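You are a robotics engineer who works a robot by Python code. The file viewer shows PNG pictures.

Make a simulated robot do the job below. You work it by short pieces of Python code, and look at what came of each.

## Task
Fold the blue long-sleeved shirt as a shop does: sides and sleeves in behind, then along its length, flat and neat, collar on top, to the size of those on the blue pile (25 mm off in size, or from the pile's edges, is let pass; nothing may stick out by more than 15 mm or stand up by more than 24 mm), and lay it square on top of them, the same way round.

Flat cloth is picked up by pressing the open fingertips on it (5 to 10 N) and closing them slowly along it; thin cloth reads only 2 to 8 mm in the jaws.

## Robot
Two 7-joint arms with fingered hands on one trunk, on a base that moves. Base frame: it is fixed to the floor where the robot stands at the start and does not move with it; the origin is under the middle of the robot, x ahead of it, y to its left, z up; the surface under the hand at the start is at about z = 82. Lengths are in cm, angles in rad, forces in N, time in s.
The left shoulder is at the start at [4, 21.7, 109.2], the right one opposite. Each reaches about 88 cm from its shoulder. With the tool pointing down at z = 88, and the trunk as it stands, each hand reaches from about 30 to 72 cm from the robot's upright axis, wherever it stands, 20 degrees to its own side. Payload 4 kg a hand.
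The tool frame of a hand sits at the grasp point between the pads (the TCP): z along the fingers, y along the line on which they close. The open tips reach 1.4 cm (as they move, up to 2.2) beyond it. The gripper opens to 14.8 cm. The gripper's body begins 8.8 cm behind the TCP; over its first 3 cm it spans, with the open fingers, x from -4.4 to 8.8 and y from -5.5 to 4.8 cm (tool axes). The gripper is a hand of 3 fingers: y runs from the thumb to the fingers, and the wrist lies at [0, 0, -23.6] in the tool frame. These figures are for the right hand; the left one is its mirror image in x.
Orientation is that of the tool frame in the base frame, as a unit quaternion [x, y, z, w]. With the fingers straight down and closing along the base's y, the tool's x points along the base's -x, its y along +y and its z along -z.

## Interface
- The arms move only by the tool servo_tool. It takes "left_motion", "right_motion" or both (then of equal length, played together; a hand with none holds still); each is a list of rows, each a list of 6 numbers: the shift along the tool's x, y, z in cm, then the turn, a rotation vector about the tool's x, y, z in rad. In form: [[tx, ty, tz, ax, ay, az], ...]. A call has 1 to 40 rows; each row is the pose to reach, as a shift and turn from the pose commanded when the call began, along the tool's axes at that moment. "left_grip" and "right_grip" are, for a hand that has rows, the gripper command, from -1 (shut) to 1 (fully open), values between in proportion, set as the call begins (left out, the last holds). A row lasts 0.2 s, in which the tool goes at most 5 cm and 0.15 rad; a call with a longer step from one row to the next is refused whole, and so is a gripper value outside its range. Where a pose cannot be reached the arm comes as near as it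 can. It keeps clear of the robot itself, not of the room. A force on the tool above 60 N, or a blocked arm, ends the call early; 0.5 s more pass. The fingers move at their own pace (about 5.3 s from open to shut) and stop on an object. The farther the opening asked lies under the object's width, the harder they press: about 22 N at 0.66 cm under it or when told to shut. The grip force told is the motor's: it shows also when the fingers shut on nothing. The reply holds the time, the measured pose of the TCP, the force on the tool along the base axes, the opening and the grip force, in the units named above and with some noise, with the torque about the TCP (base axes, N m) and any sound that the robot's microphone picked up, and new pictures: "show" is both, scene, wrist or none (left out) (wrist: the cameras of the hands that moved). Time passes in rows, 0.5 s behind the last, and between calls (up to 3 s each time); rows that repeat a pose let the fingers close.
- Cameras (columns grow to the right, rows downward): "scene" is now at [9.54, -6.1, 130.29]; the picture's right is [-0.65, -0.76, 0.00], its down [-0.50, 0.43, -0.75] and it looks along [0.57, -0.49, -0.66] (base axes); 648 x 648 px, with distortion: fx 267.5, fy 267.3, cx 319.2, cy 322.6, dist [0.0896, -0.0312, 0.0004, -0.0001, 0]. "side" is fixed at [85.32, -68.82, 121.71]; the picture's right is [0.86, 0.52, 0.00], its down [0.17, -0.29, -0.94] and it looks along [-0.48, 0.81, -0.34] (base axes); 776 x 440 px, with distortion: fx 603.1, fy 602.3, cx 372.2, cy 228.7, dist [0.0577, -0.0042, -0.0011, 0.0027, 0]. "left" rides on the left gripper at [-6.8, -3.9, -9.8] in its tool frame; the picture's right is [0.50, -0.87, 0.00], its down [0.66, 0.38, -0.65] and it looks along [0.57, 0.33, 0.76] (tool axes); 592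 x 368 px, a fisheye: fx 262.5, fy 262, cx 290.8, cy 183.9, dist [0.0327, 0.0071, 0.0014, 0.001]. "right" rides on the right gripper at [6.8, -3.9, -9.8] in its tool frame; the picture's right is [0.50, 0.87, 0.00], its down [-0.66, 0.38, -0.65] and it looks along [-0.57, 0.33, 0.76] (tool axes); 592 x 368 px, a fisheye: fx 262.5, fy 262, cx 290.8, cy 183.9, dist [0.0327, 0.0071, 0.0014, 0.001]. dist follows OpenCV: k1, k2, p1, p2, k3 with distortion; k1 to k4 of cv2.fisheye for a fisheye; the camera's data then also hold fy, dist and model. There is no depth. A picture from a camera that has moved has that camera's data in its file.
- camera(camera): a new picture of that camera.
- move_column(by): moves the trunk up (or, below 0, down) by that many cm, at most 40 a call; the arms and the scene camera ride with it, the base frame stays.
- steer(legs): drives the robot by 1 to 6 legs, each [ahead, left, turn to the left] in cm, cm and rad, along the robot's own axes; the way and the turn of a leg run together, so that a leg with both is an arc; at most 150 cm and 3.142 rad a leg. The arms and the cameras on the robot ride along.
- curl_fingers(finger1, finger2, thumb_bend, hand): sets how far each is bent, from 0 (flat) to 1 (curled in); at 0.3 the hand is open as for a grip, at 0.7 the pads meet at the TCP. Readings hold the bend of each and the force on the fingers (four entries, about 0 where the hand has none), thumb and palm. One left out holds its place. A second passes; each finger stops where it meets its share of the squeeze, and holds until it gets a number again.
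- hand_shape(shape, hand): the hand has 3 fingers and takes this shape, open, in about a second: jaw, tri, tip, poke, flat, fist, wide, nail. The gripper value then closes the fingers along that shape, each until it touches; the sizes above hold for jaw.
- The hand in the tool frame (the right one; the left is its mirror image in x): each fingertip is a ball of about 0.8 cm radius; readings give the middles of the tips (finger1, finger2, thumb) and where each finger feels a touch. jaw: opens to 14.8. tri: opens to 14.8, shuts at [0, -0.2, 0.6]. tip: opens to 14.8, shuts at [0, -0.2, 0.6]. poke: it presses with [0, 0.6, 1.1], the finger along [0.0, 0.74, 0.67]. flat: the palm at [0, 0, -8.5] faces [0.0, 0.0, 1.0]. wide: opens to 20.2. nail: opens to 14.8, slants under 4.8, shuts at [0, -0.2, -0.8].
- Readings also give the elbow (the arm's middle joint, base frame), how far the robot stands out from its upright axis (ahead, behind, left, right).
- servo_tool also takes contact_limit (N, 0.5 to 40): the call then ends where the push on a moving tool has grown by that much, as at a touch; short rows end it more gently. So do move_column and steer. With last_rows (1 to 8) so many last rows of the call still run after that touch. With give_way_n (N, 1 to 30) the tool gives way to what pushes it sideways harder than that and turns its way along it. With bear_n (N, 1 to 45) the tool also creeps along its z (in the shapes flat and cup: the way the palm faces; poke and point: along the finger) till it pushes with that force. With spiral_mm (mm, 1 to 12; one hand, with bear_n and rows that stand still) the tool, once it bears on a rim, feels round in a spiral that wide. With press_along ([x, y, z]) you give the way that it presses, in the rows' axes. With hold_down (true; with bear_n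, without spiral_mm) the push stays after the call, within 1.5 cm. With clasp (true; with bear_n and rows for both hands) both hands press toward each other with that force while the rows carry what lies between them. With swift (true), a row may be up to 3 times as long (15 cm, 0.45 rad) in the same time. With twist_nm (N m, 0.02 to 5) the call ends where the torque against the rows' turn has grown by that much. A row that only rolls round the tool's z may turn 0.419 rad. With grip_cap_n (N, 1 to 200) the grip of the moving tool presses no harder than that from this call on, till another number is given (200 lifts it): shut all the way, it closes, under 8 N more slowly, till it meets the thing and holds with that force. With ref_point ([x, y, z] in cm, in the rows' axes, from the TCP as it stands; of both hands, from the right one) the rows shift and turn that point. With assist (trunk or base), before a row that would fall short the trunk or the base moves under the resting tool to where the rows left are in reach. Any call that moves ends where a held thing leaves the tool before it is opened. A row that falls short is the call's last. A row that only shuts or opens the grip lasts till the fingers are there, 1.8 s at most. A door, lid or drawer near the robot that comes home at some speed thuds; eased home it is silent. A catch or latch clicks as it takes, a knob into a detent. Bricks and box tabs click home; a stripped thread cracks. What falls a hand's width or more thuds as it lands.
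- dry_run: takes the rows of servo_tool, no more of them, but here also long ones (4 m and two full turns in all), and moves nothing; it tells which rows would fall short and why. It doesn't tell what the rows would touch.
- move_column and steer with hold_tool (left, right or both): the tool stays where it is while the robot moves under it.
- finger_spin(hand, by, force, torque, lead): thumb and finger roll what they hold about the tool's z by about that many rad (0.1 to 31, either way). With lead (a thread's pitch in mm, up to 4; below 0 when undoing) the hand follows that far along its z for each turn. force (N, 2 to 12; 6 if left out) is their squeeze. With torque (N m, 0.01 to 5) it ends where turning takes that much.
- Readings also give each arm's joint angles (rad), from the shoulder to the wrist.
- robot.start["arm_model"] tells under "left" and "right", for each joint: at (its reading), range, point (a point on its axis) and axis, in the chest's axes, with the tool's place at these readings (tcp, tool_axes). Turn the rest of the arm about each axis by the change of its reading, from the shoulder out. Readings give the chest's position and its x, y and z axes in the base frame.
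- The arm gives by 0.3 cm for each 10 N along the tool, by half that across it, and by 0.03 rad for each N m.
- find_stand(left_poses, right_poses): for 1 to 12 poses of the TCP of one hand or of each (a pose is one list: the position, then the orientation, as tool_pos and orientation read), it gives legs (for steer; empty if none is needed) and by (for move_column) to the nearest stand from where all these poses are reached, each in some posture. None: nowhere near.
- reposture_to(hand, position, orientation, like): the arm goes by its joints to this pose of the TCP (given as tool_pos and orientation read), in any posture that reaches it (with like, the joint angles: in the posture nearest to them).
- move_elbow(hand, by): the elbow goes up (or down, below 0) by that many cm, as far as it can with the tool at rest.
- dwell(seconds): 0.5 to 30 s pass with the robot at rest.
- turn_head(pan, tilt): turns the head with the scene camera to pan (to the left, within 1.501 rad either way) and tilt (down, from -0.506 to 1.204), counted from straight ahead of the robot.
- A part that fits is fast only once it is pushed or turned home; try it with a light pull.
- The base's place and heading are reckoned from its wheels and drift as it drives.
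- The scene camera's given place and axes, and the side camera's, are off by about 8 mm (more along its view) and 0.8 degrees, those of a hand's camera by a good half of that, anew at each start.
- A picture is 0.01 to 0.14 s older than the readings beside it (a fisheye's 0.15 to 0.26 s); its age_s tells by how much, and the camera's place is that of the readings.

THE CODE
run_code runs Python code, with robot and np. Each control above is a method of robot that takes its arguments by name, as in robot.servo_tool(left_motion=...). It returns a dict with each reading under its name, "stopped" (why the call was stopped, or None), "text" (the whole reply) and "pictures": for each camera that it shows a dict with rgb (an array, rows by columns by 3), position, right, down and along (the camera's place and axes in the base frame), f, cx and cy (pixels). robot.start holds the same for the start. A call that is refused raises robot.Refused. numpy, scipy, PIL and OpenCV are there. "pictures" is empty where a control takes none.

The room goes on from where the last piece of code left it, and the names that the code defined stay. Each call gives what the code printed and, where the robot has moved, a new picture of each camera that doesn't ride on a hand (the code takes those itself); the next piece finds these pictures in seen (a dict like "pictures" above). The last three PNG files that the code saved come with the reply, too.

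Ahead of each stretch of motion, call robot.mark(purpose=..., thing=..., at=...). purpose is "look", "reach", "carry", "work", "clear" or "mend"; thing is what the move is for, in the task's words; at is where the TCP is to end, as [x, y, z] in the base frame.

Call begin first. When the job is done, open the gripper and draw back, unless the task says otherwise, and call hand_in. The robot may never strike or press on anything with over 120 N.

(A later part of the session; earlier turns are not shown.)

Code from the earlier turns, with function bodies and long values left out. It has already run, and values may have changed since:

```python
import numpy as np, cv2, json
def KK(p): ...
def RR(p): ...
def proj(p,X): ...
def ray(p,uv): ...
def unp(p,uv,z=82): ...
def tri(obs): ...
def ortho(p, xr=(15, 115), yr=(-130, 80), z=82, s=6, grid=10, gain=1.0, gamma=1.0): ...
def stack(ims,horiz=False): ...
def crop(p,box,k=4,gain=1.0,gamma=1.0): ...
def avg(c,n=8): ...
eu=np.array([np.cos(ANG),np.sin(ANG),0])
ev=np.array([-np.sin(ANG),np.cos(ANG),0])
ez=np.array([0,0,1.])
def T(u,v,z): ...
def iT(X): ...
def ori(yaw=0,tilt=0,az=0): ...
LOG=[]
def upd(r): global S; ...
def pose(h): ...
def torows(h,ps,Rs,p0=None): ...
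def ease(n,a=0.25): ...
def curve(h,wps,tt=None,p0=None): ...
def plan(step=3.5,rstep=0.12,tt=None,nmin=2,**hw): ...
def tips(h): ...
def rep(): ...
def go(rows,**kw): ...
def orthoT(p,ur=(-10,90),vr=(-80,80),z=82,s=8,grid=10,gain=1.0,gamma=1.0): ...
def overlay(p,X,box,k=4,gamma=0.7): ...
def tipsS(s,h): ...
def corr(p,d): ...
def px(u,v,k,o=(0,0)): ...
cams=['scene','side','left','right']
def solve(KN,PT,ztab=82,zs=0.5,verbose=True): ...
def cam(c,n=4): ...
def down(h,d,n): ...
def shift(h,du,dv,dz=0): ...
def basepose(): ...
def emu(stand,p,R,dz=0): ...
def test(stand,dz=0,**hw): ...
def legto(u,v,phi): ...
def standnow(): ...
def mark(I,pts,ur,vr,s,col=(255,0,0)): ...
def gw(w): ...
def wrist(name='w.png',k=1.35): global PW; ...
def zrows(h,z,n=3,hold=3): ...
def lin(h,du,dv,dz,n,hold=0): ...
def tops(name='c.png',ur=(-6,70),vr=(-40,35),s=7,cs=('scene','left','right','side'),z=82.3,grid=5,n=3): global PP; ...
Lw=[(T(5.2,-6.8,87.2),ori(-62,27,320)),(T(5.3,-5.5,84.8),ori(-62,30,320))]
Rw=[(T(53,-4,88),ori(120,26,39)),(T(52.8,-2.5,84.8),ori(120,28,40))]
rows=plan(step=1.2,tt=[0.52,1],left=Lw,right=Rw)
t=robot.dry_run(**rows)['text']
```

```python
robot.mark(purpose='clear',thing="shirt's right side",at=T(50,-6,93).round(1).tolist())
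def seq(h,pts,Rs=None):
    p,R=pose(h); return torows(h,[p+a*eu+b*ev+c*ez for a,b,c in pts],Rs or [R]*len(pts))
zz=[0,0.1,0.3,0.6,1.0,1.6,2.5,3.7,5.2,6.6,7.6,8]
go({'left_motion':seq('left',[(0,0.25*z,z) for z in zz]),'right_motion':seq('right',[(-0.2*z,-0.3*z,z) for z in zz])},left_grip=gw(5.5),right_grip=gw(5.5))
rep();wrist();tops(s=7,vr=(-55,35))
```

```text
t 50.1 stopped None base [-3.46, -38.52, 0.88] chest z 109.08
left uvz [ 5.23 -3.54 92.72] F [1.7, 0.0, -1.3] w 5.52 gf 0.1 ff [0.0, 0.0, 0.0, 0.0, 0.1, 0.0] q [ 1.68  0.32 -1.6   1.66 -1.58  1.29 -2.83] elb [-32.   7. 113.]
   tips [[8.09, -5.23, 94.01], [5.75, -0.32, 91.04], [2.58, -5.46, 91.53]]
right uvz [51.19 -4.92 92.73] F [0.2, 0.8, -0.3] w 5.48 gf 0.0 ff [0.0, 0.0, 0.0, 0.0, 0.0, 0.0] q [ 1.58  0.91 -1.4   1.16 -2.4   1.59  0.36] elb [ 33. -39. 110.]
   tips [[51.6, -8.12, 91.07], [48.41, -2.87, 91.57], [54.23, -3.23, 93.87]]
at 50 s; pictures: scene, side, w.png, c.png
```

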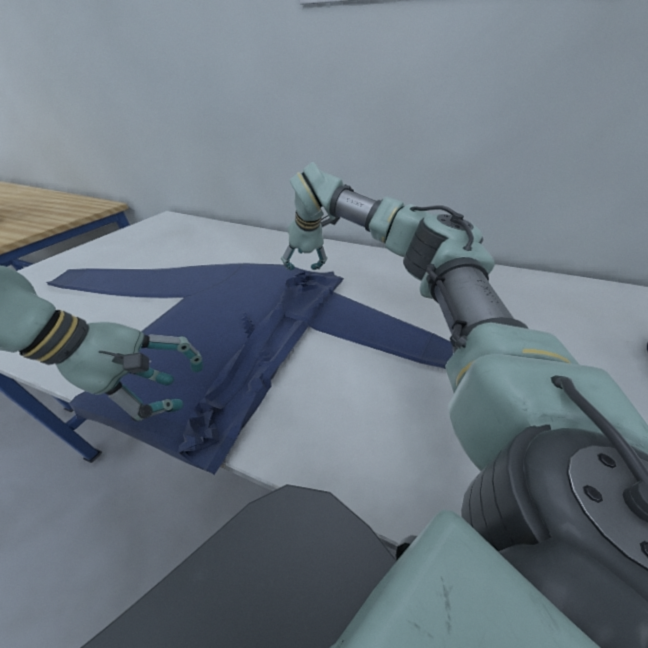

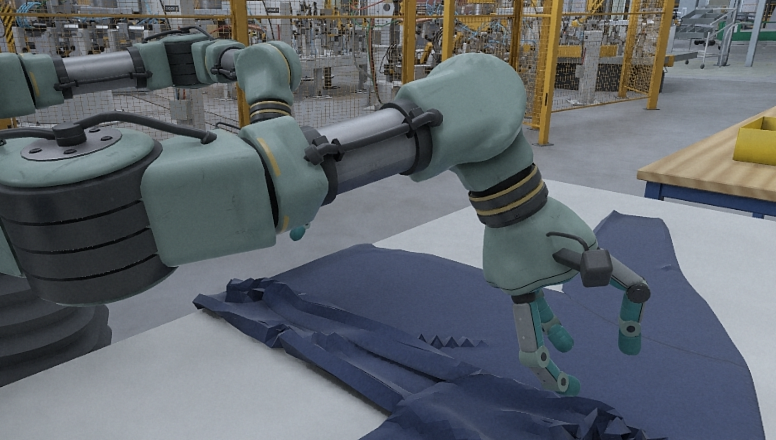

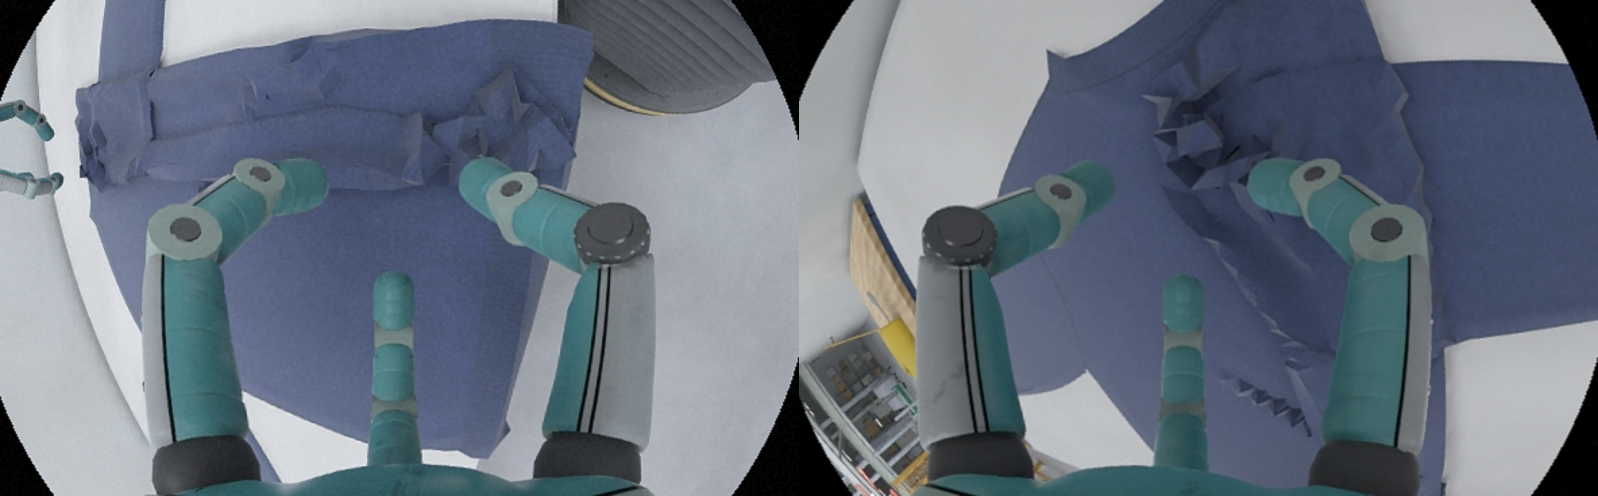

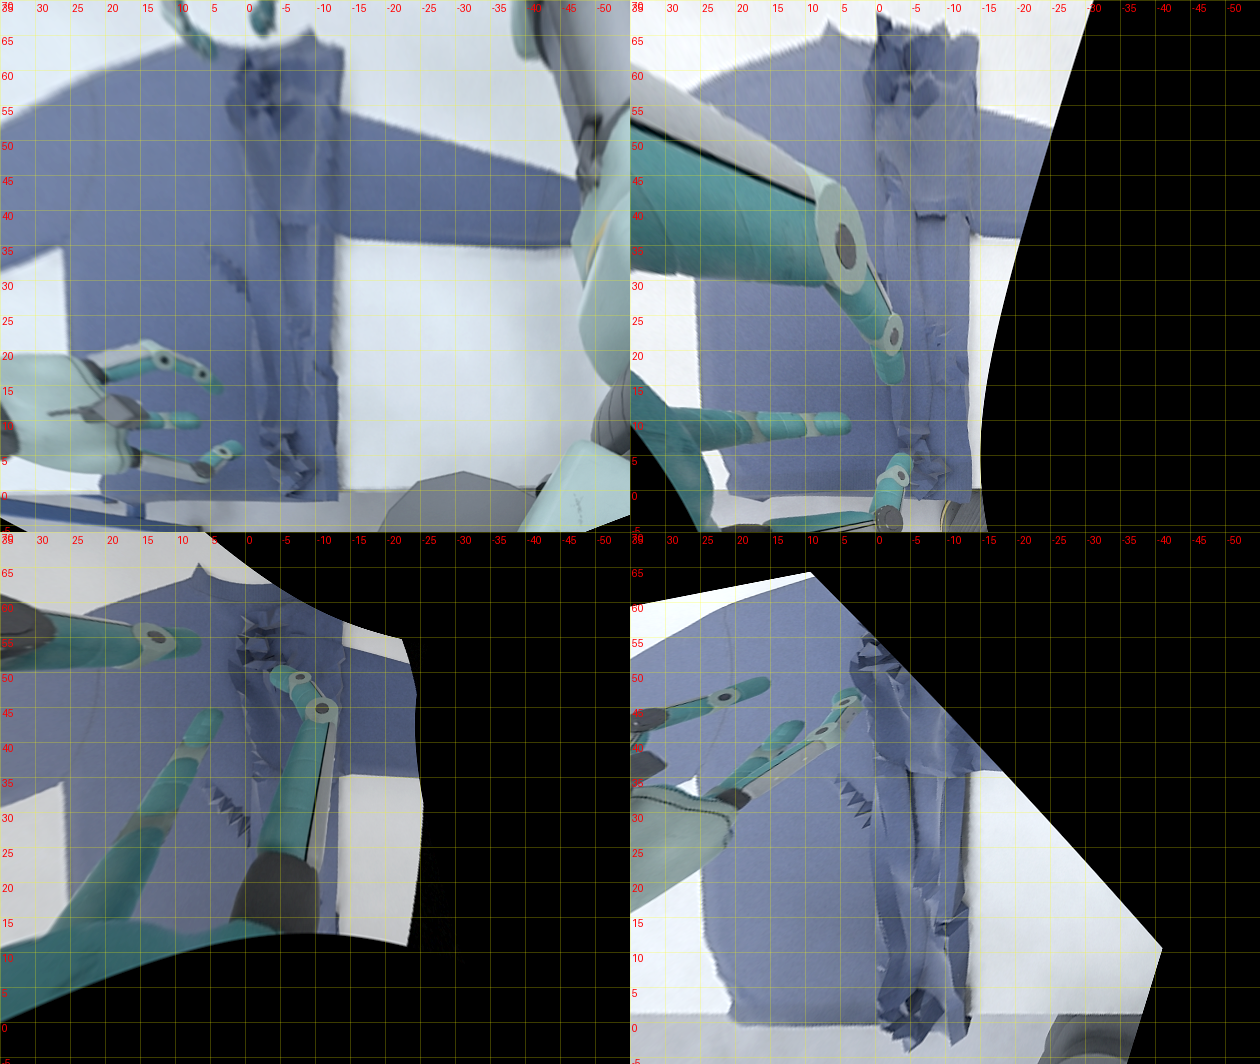

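```python
PP={c:cam(c,6) for c in cams}
crop(PP['side'],(180,250,680,440),3,gamma=0.6,gain=1.3).save('a.png')
stack([crop(PP['left'],(270,10,450,160),4,gamma=0.65,gain=1.3),crop(PP['right'],(210,0,390,150),4,gamma=0.6,gain=1.4)],True).save('b.png')
crop(PP['scene'],(150,250,380,490),5,gamma=0.6,gain=1.3).save('c.png')
print({c:iT(PP[c]['position']).round(1).tolist() for c in cams})
```

```text
{'scene': [-11.8, -35.1, 129.0], 'side': [69.4, -52.5, 121.0], 'left': [0.7, -7.8, 103.8], 'right': [53.8, -12.5, 102.5]}
at 50 s; pictures: a.png, b.png, c.png
```

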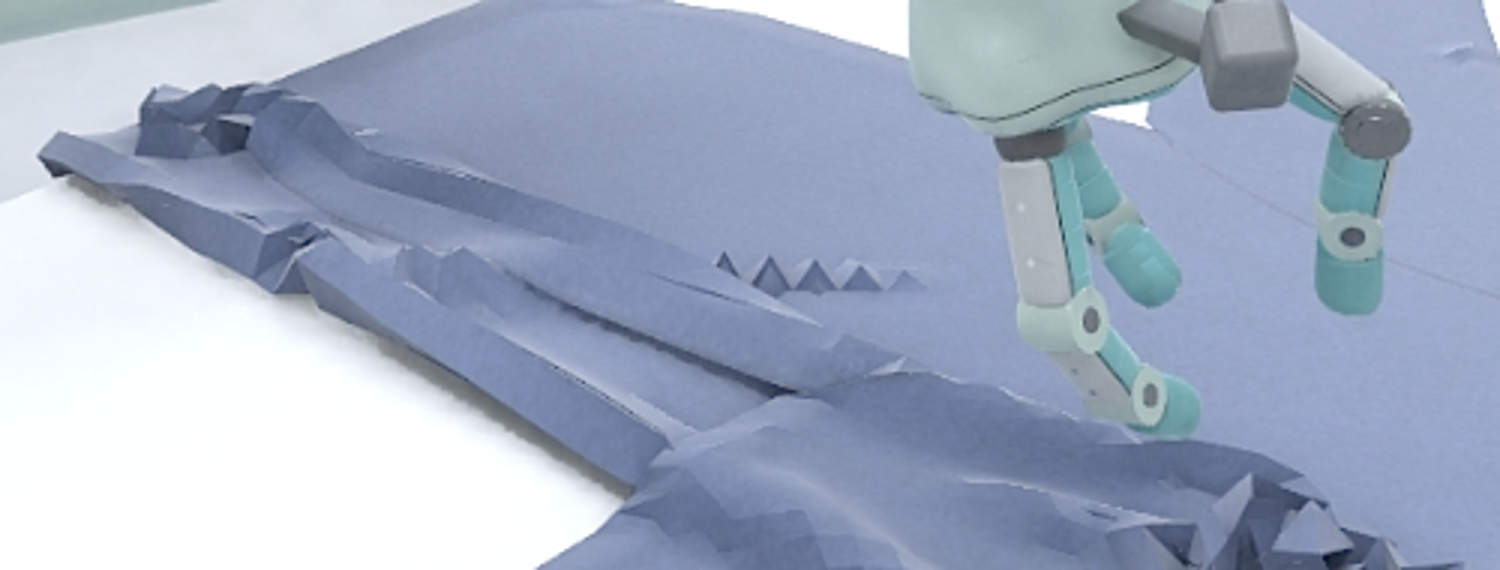

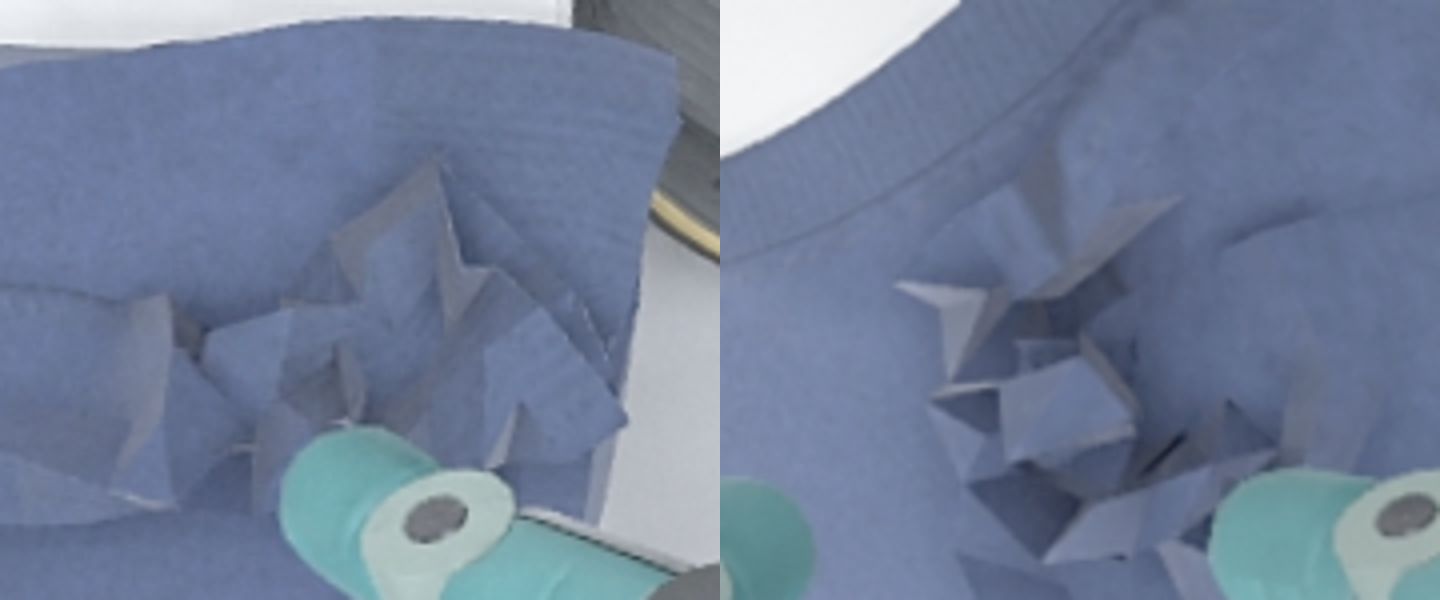

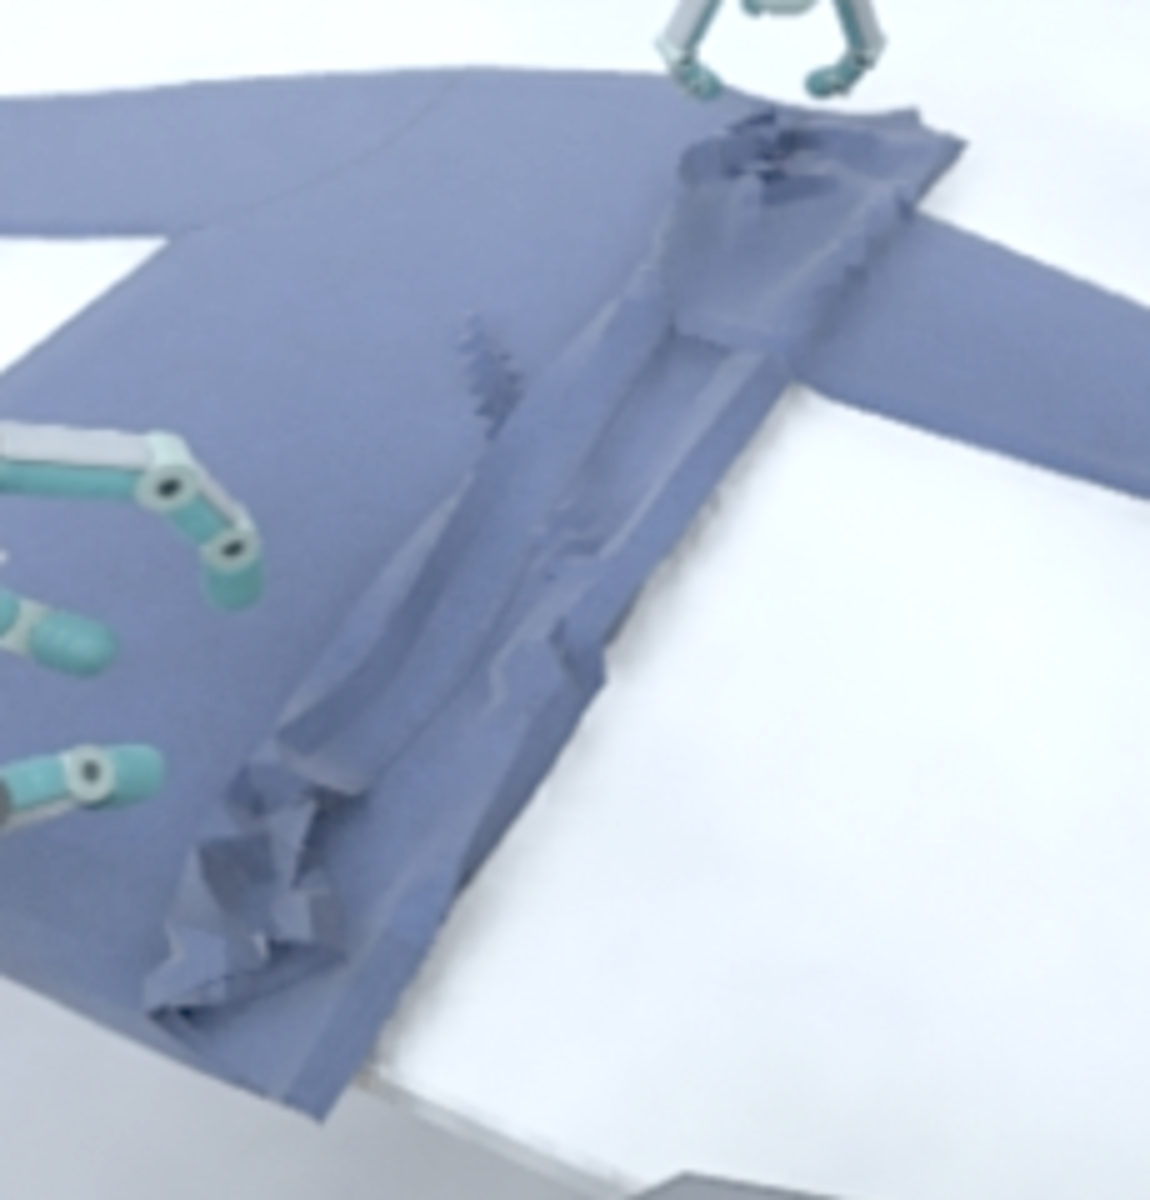

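```python
def ray_at(p,uv,u=None,v=None):
    o=iT(p['position']);d=iT(np.array(p['position'])+ray(p,uv)[0])-o
    t=(u-o[0])/d[0] if u is not None else (v-o[1])/d[1]
    return (o+t*d).round(2)
print([ray_at(PP['side'],px(a,b,3,(180,250)),v=v).tolist() for a,b,v in [(155,90,-5),(215,86,-4),(310,97,-4),(420,265,-12),(1250,475,0)]])
robot.mark(purpose='reach',thing="right sleeve's cuff",at=T(39,-45,83.7).round(1).tolist())
rows=plan(step=4,rstep=0.12,tt=[0.55,1],left=[(T(4.8,-4.5,92),ori(-62,12,320)),(T(4.6,-4.8,88),ori(-62))],right=[(T(45,-27,95),ori(120,10,40)),(T(39.5,-44,90),ori(120))])
t=robot.dry_run(**rows)['text'];print(len(rows['left_motion']),t[:100])
if 'every row' in t:
    go(rows,left_grip=gw(1.5),right_grip=gw(5.2));rep();wrist();tops(s=12,ur=(20,60),vr=(-60,-25),cs=('scene','right'),grid=2)
```

```text
[[-3.85, -5.0, 82.37], [-0.04, -4.0, 83.44], [7.51, -4.0, 85.2], [23.89, -12.0, 86.03], [51.15, 0.0, 83.93]]
13 every row is in reach
left fingertips at the last pose, as now bent (base frame): [[33.7, -10.9, 87.
t 53.1 stopped None base [-3.46, -38.52, 0.88] chest z 109.07
left uvz [ 4.63 -4.71 88.02] F [0.2, -0.4, 1.1] w 1.44 gf 0.1 ff [0.1, 0.1, 0.0, 0.0, 0.1, 0.1] q [ 1.85  0.   -1.86  1.55 -1.72  1.54 -2.74] elb [-22.   2. 118.]
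   tips [[5.9, -5.5, 87.39], [4.73, -3.19, 87.44], [3.29, -5.42, 87.46]]
right uvz [ 39.5  -44.07  90.06] F [0.6, 0.4, 0.0] w 5.14 gf 0.1 ff [0.0, 0.0, 0.0, 0.1, 0.0, 0.0] q [ 1.77  1.79 -1.56  1.94 -2.33  2.22 -0.06] elb [ 28. -69. 108.]
   tips [[39.53, -47.47, 89.45], [36.51, -42.28, 89.54], [42.51, -42.39, 89.46]]
at 53 s; pictures: scene, side, w.png, c.png
```

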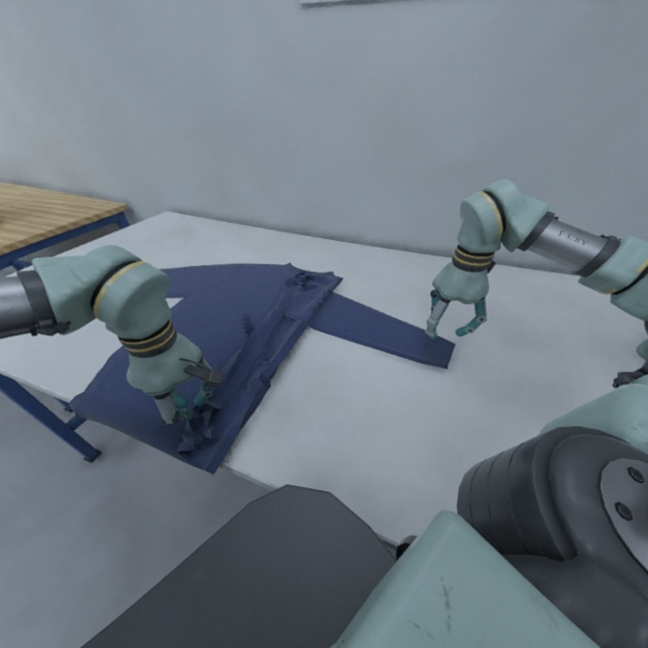

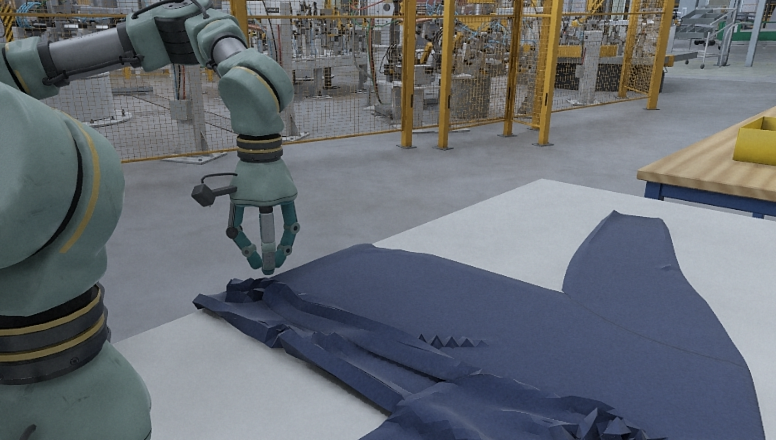

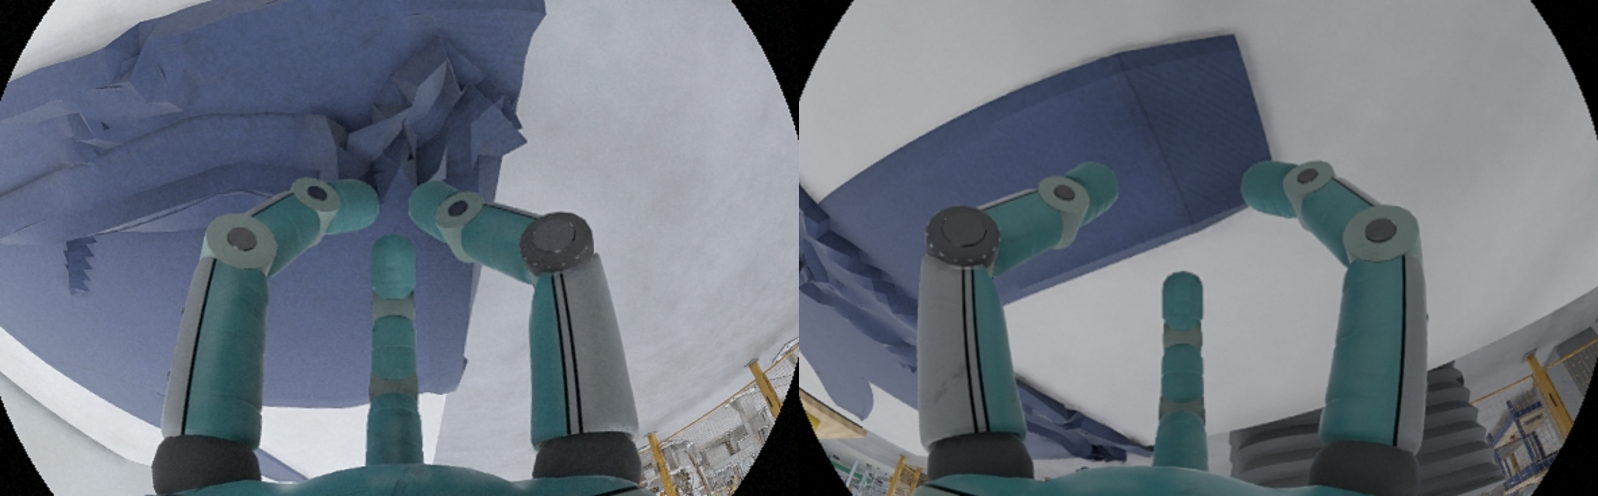

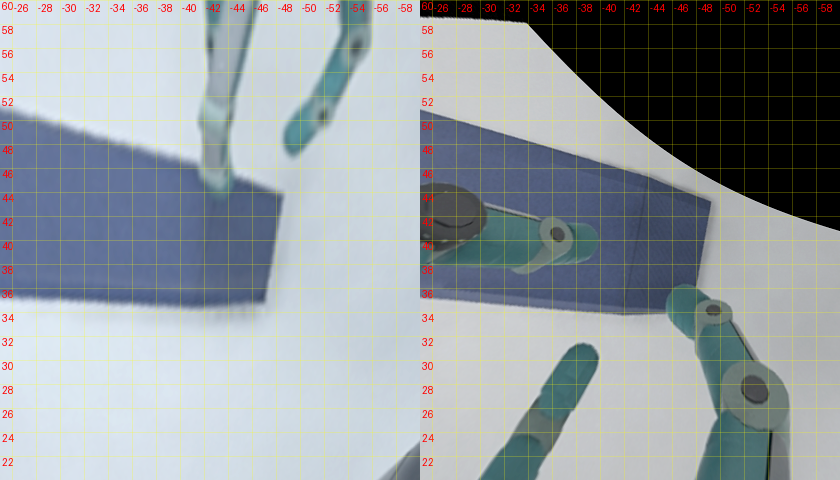

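```python
print(PW['left']['position'])
robot.mark(purpose='reach',thing="right sleeve's cuff",at=T(39.4,-44.2,83.7).round(1).tolist())
rows=plan(step=1.5,rstep=0.12,left=[(T(4.4,-5.2,85.0),ori(-62))],right=[(T(39.4,-44.2,84.3),ori(111))])
for k in rows: rows[k]+= [rows[k][-1]]*4
go(rows,bear_n=5);rep();wrist()
```

```text
[ 29.39068892 -16.18065851  98.02631968]
t 55.3 stopped None base [-3.46, -38.52, 0.88] chest z 109.07
left uvz [ 4.35 -5.23 84.42] F [0.0, -0.4, 0.4] w 1.44 gf 0.1 ff [0.0, 0.0, 0.1, 0.1, 0.0, 0.1] q [ 1.8  -0.   -1.9   1.57 -1.77  1.49 -2.67] elb [-21.   2. 116.]
   tips [[5.61, -6.01, 83.78], [4.44, -3.7, 83.85], [3.0, -5.94, 83.86]]
right uvz [ 39.33 -44.21  84.53] F [0.4, 0.2, 0.0] w 5.14 gf 0.2 ff [0.0, 0.1, 0.0, 0.0, 0.0, 0.1] q [ 1.77  1.81 -1.74  1.96 -2.25  1.96  0.23] elb [ 27. -70. 108.]
   tips [[38.84, -47.59, 83.93], [36.65, -41.99, 84.0], [42.57, -43.02, 83.92]]
at 55 s; pictures: scene, side, w.png
```

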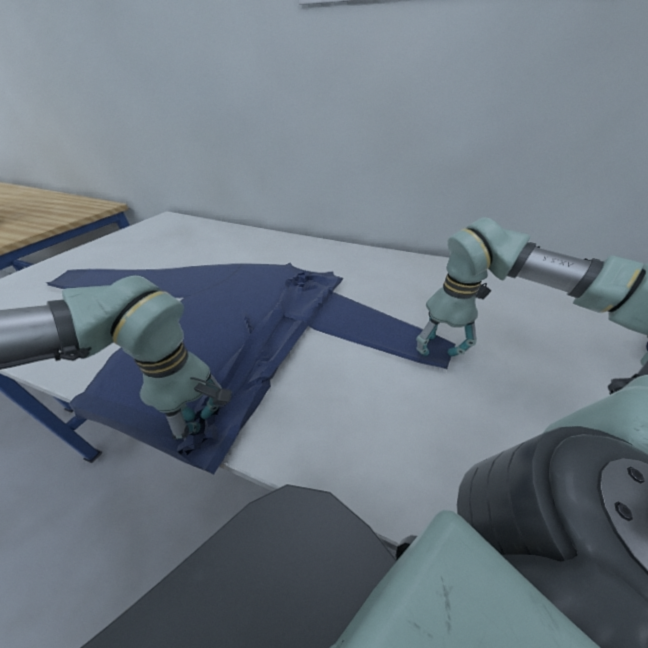

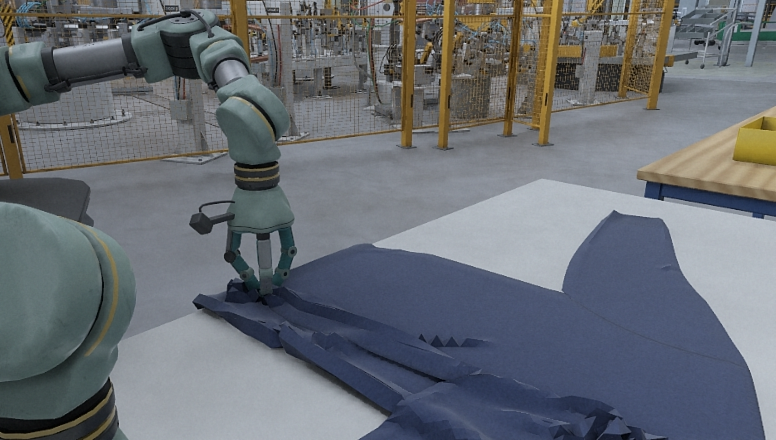

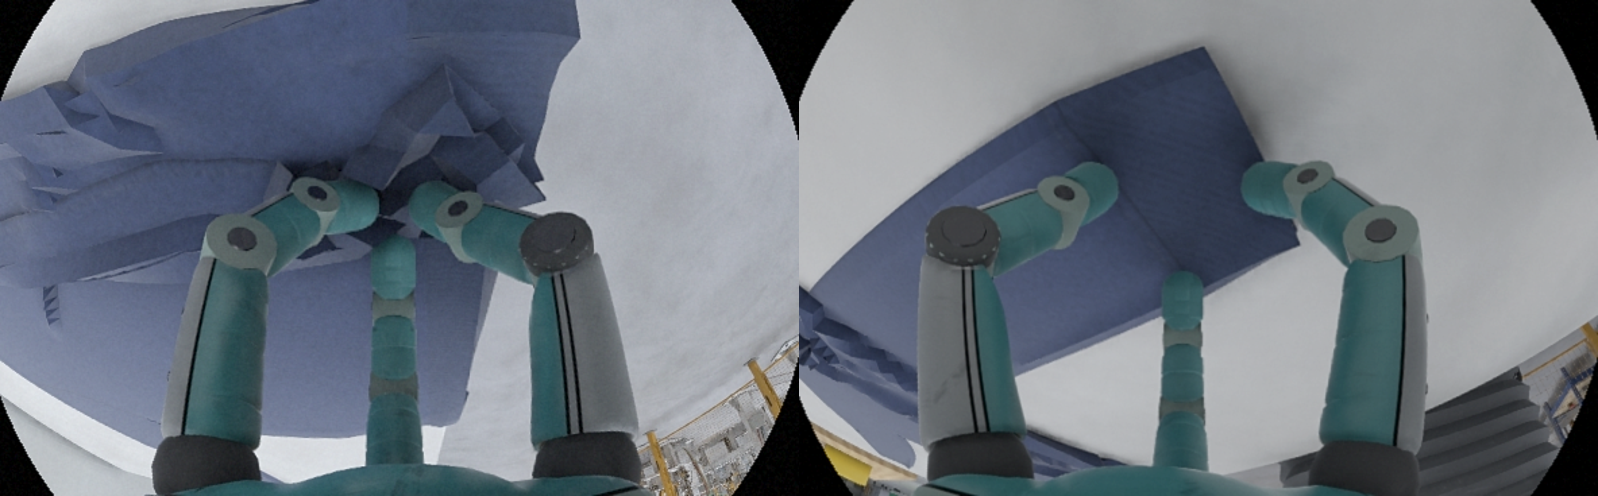

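```python
Z=[[0,0,0,0,0,0]]
go({'left_motion':Z*6,'right_motion':Z*6},bear_n=5);rep()
robot.mark(purpose='work',thing="right cuff: pinch; hem corner: smooth",at=T(39.6,-43,83.6).round(1).tolist())
go({'left_motion':lin('left',-1.0,1.0,0,9,2),'right_motion':lin('right',0.2,1.0,0,9,2)},bear_n=5,left_grip=gw(6),right_grip=-1);rep();wrist()
```

```text
t 57.1 stopped None base [-3.46, -38.52, 0.88] chest z 109.07
left uvz [ 4.33 -5.22 84.01] F [1.7, 0.0, 4.1] w 1.54 gf 0.0 ff [0.1, 0.0, 0.0, 0.0, 0.0, 0.1] q [ 1.79 -0.   -1.9   1.57 -1.78  1.48 -2.67] elb [-21.   3. 116.]
   tips [[5.59, -6.01, 83.37], [4.42, -3.69, 83.44], [3.0, -5.98, 83.43]]
right uvz [ 39.37 -44.19  83.68] F [-0.7, -0.1, 4.7] w 5.18 gf 0.1 ff [0.0, 0.1, 0.1, 0.0, 0.0, 0.0] q [ 1.76  1.81 -1.77  1.95 -2.24  1.92  0.25] elb [ 27. -70. 108.]
   tips [[38.88, -47.57, 83.08], [36.75, -42.12, 83.13], [42.61, -43.01, 83.07]]
t 60.0 stopped None base [-3.47, -38.52, 0.88] chest z 109.07
left uvz [ 3.45 -4.3  83.69] F [-0.2, -0.1, 8.2] w 1.85 gf 1.5 ff [0.1, 0.1, 0.0, 0.0, 0.0, 0.0] q [ 1.78  0.02 -1.91  1.59 -1.78  1.47 -2.68] elb [-22.   3. 116.]
   tips [[4.49, -5.1, 83.24], [3.39, -3.31, 83.21], [2.05, -4.99, 83.34]]
right uvz [ 39.63 -43.18  83.73] F [0.8, 0.3, 6.9] w 0.0 gf 21.6 ff [0.1, 0.0, 0.0, 0.1, 0.1, 0.1] q [ 1.76  1.78 -1.77  1.94 -2.23  1.91  0.27] elb [ 28. -69. 108.]
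   tips [[39.34, -44.33, 83.11], [38.78, -42.54, 83.16], [40.35, -42.99, 83.08]]
at 60 s; pictures: scene, side, w.png
```

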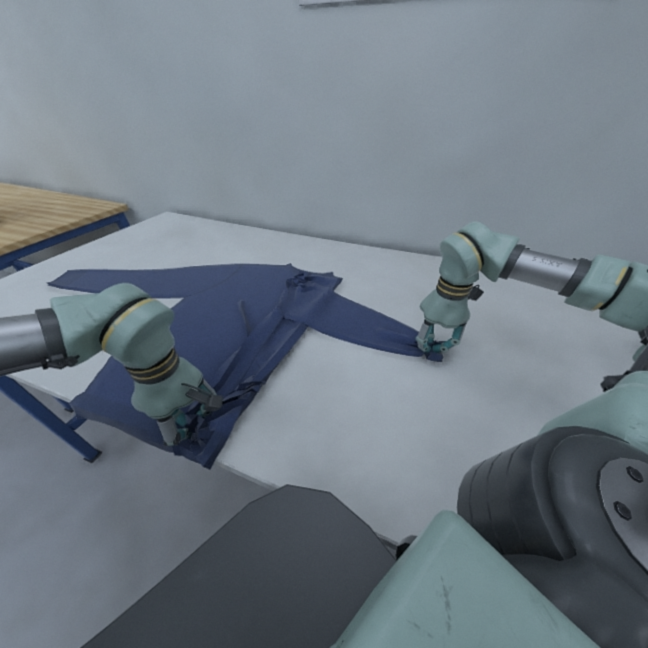

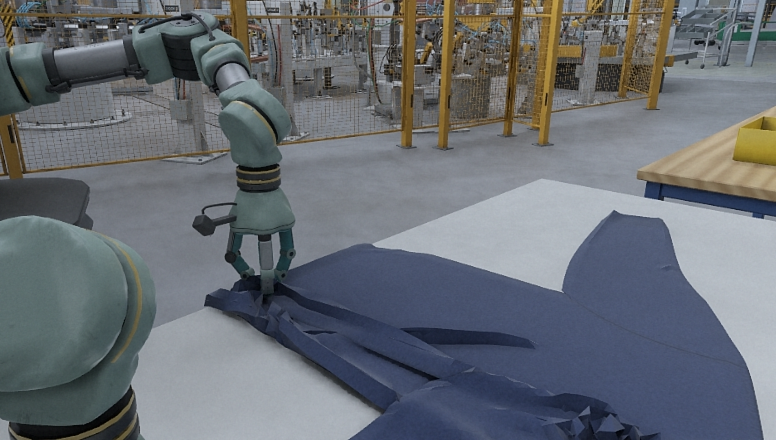

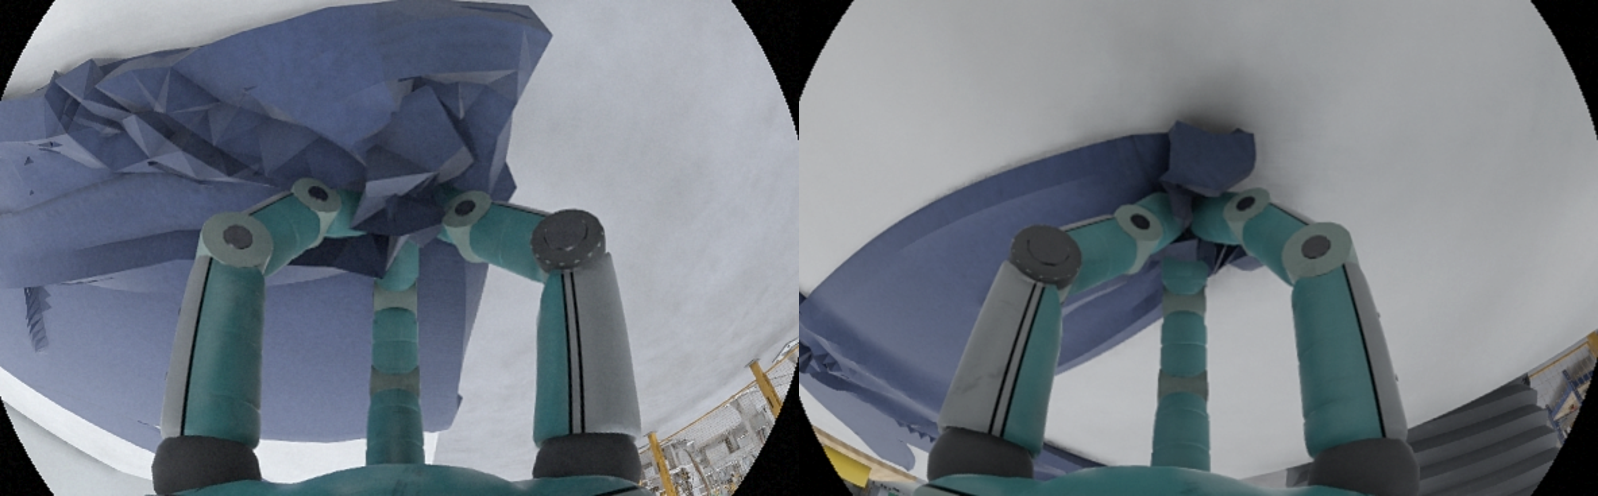

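```python
print(LOG[-1]['text'])
r=robot.camera(camera='left');print(r['text'][:900])
PP={c:cam(c,4) for c in cams}
stack([crop(PP['left'],(180,80,400,240),3,gamma=0.65,gain=1.3),crop(PP['right'],(180,80,400,240),3,gamma=0.6,gain=1.4)],True).save('b.png')
```

```text
time: 60.0
left_tool_pos: [30.11, -7.91, 83.69]
left_orientation: [0.601, 0.799, 0.002, -0.002]
left_ft_force: [-0.2, -0.1, 8.2]
left_mean force: [0.47, -0.45, 6.13]
left_moment: [-0.13, -0.07, 0.01]
left_width: 1.85
left_grip_force: 1.5
left_shape: jaw
left_bend: [0.68, 0.7, 0.64]
left_finger forces: [0.1, 0.1, 0.0, 0.0, 0.0, 0.0]
left_fingertips: [[-1.19, 0.54, 0.44], [0.9, 0.4, 0.49], [0.04, -1.57, 0.35]]
left_joint angles: [1.784, 0.023, -1.913, 1.587, -1.782, 1.471, -2.679]
left_elbow: [6.3, 4.5, 115.9]
right_tool_pos: [57.65, -53.32, 83.73]
right_orientation: [0.763, -0.647, 0.001, 0.0]
right_ft_force: [0.8, 0.3, 6.9]
right_mean force: [-0.12, -0.85, 7.36]
right_moment: [-0.06, 0.04, 0.0]
right_width: 0.0
right_grip_force: 21.6
right_shape: jaw
right_bend: [0.68, 0.68, 0.7]
right_finger forces: [0.1, 0.0, 0.0, 0.1, 0.1, 0.1]
right_fingertips: [[0.97, 0.69, 0.62], [-0.9, 0.56, 0.57], [0.08, -0.74, 0.65]]
right_joint angles: [1.759, 1.778, -1.772, 1.939, -2.232, 1.909, 0.271]
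right_elbow: [40.9, -75.9, 107.7]
left joints allow a turn about the tool's z of: [0.349, -6.109]
right joints allow a turn about the tool's z of: [2.793, -3.316]
trunk travel left (down, up): [-26.1, 24.4]
robot x, y, heading: [-3.47, -38.52, 0.88]
stands out: [51.0, 28.0, 28.0, 67.0]
chest position: [-3.41, -38.8, 109.07]
chest axes: [[0.6331, 0.7741, -0.0023], [-0.7741, 0.6331, 0.002], [0.003, 0.0004, 1.0]]
head pan, tilt: [-0.709, 0.717]
taken
at 63 s; pictures: b.png
```

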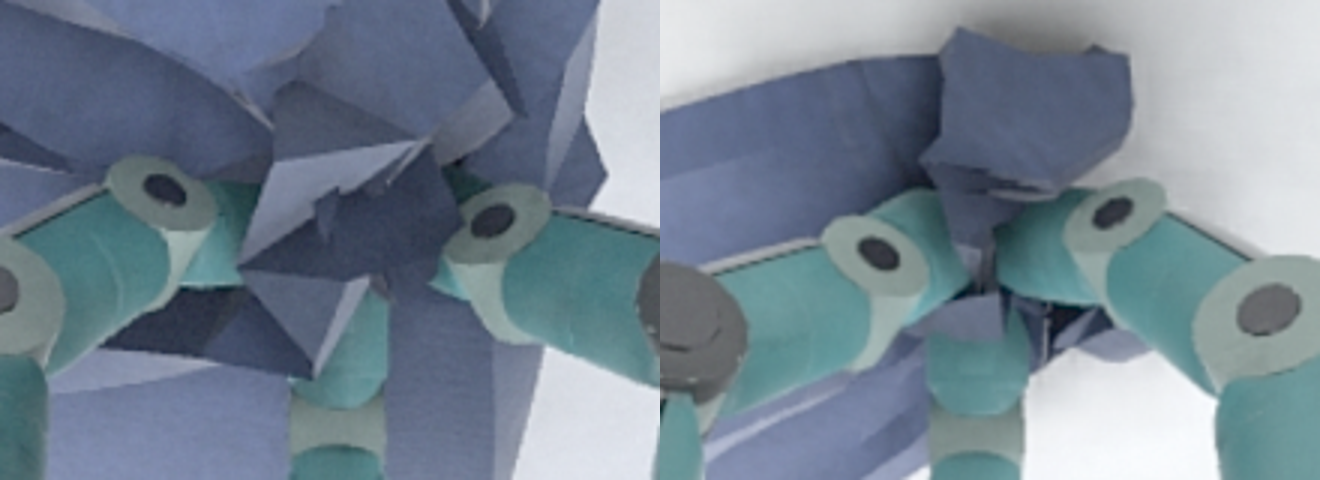

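```python
L=[(0,-0.3,0.1),(0,-0.6,0.3),(0,-0.8,0.5)]+[(0,-0.8,0.65)]*8+[(0,-0.7,1.2),(0,0,2.5),(0,1.5,4.5),(0,3,6.5),(0,4.5,8),(0,5,8.5)]
Rr=[(0,0,0)]*9+[(0,0.1*z,z) for z in [0.2,0.6,1.2,2,2.9,3.7,4.3,4.5]]
go({'left_motion':seq('left',L),'right_motion':seq('right',Rr)});rep();wrist()
PP={c:cam(c,4) for c in cams}
crop(PP['side'],(180,250,680,440),3,gamma=0.6,gain=1.3).save('a.png')
```

```text
t 66.5 stopped None base [-3.46, -38.52, 0.88] chest z 109.07
left uvz [ 3.31  0.78 91.85] F [0.3, -1.0, -0.3] w 5.99 gf 0.0 ff [0.0, 0.0, 0.1, 0.1, 0.0, 0.0] q [ 1.92  0.07 -1.89  1.44 -1.66  1.61 -2.95] elb [-24.   3. 121.]
   tips [[6.53, -1.25, 91.25], [3.47, 4.5, 91.29], [-0.11, -0.93, 91.27]]
right uvz [ 39.59 -42.74  88.06] F [0.2, -0.2, 0.0] w 0.06 gf 21.3 ff [0.0, 0.1, 0.1, 0.0, 0.1, 0.1] q [ 1.74  1.76 -1.61  1.94 -2.27  2.1   0.18] elb [ 28. -68. 108.]
   tips [[39.3, -43.89, 87.44], [38.8, -42.24, 87.5], [40.3, -42.38, 87.45]]
at 67 s; pictures: scene, side, w.png, a.png
```

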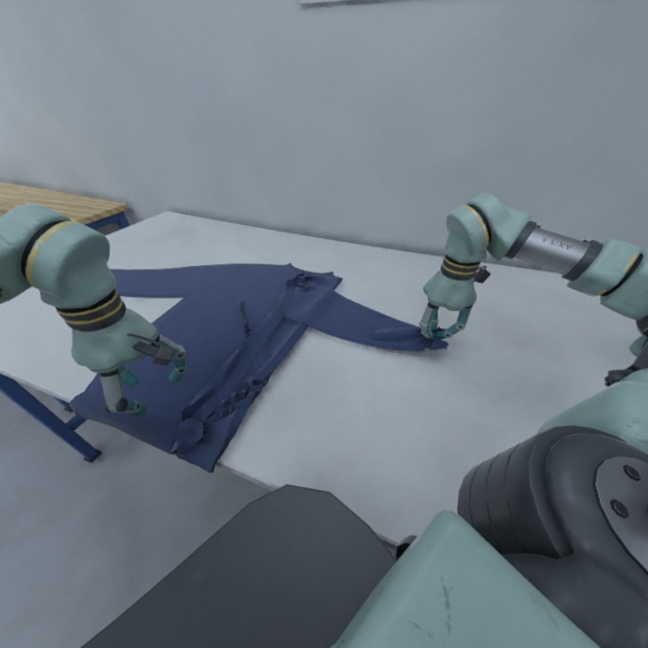

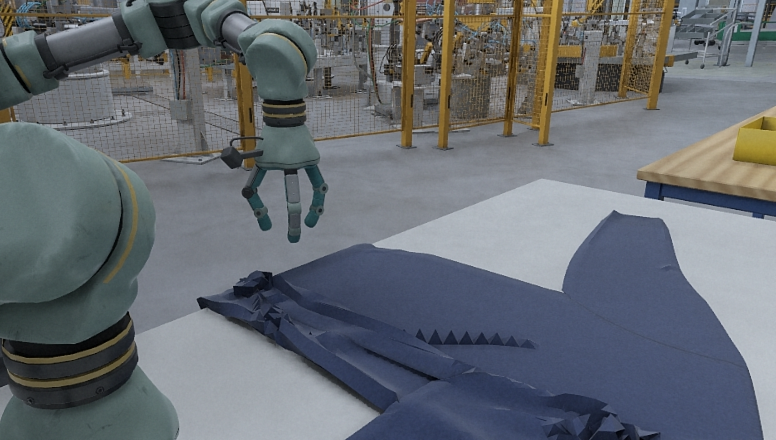

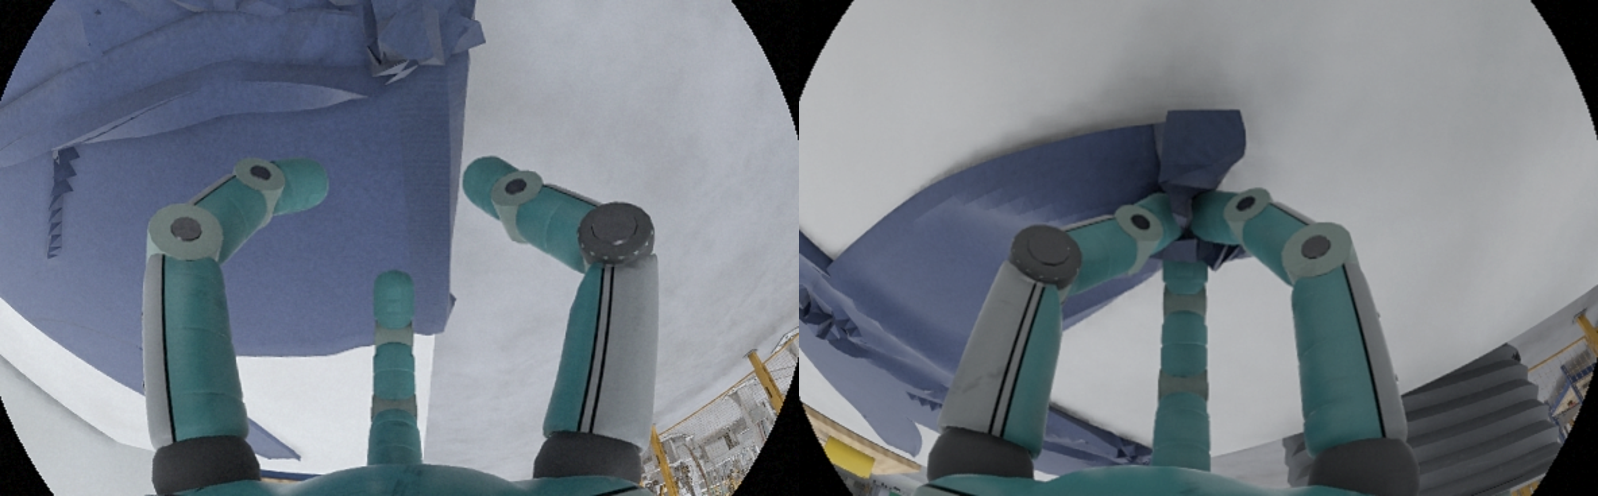

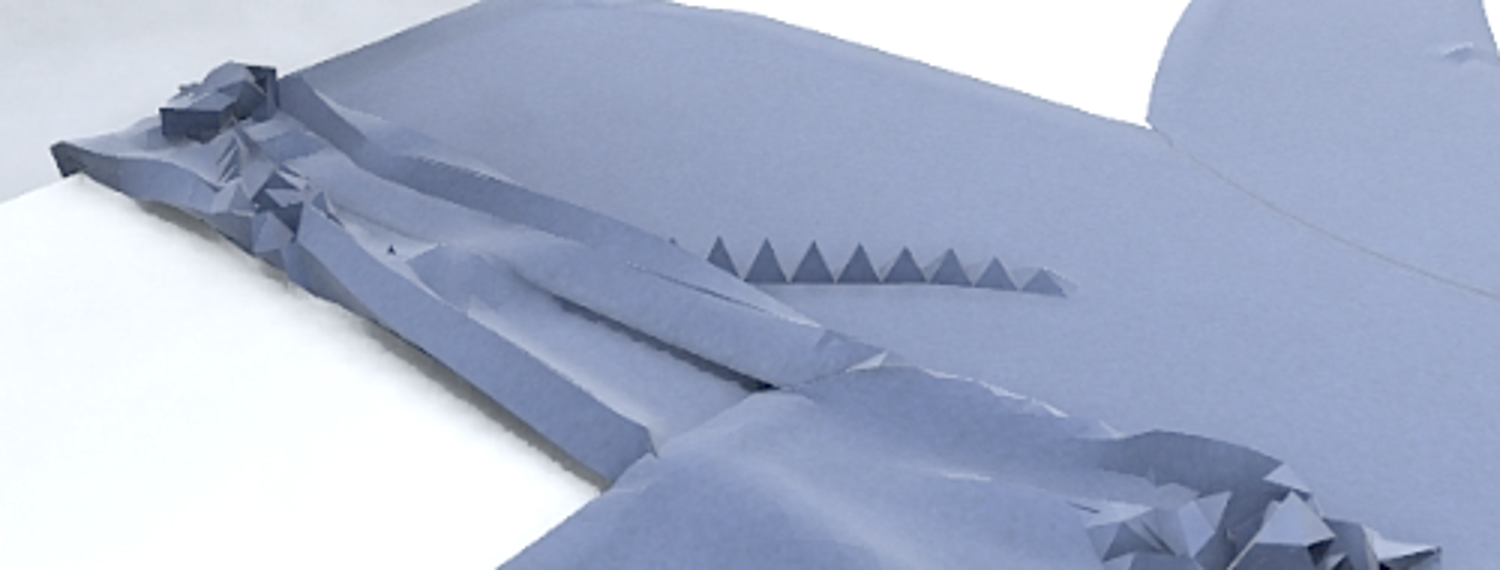

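```python
def RB(a,l,z):
    b,h=basepose(); return b+np.array([a*np.cos(h)-l*np.sin(h),a*np.sin(h)+l*np.cos(h),z])
robot.mark(purpose='work',thing="right sleeve: fold it in along the side",at=T(2,-7.5,86).round(1).tolist())
Rw=[(T(36,-38,100),ori(100)),(T(23,-25,105),ori(70)),(T(13,-11,100),ori(38)),(T(6,-8,91),ori(30))]
Lw=[(RB(50,6,97),ori(-25)),(RB(50,18,99),ori(20)),(RB(49,30,99),ori(65)),(RB(48,38,98),ori(100))]
rows=plan(step=3.5,rstep=0.135,tt=[0.22,0.5,0.79,1],left=Lw,right=Rw)
t=robot.dry_run(**rows)['text'];print(len(rows['left_motion']),t[:300])
print(test(standnow(),right=Rw+[(T(0,-7.5,85.5),ori(30))],left=Lw+Lw[-1:]))
if 'every row' in t:
    go(rows);rep();wrist();tops(s=8)
```

```text
27 every row is in reach
left fingertips at the last pose, as now bent (base frame): [[-4.1, 26.0, 97.3], [-4.3, 19.5, 97.3], [1.5, 22.6, 97.3]]
right fingertips at the last pose, as now bent (base frame): [[30.8, -11.6, 90.3], [32.5, -11.2, 90.3], [32.1, -12.7, 90.3]]
every row is in reach
t 73.4 stopped None base [-3.46, -38.52, 0.88] chest z 109.08
left uvz [-34.43  19.11  97.85] F [0.4, -0.1, -0.3] w 6.02 gf 0.0 ff [0.1, 0.1, 0.0, 0.1, 0.1, 0.1] q [ 2.18  0.99 -2.08  1.65 -1.85  1.89 -0.94] elb [-58.   2. 121.]
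   tips [[-36.86, 22.02, 97.24], [-35.72, 15.61, 97.26], [-30.65, 19.68, 97.29]]
right uvz [ 6.06 -8.02 90.91] F [0.3, 0.2, 0.2] w 0.05 gf 22.0 ff [0.0, 0.0, 0.0, 0.0, 0.0, 0.1] q [ 1.46  0.5  -1.23  1.99 -2.46  2.4   2.7 ] elb [ 26. -25. 106.]
   tips [[4.87, -8.0, 90.39], [6.27, -7.15, 90.37], [6.32, -8.53, 90.34]]
at 73 s; pictures: scene, side, w.png, c.png
```

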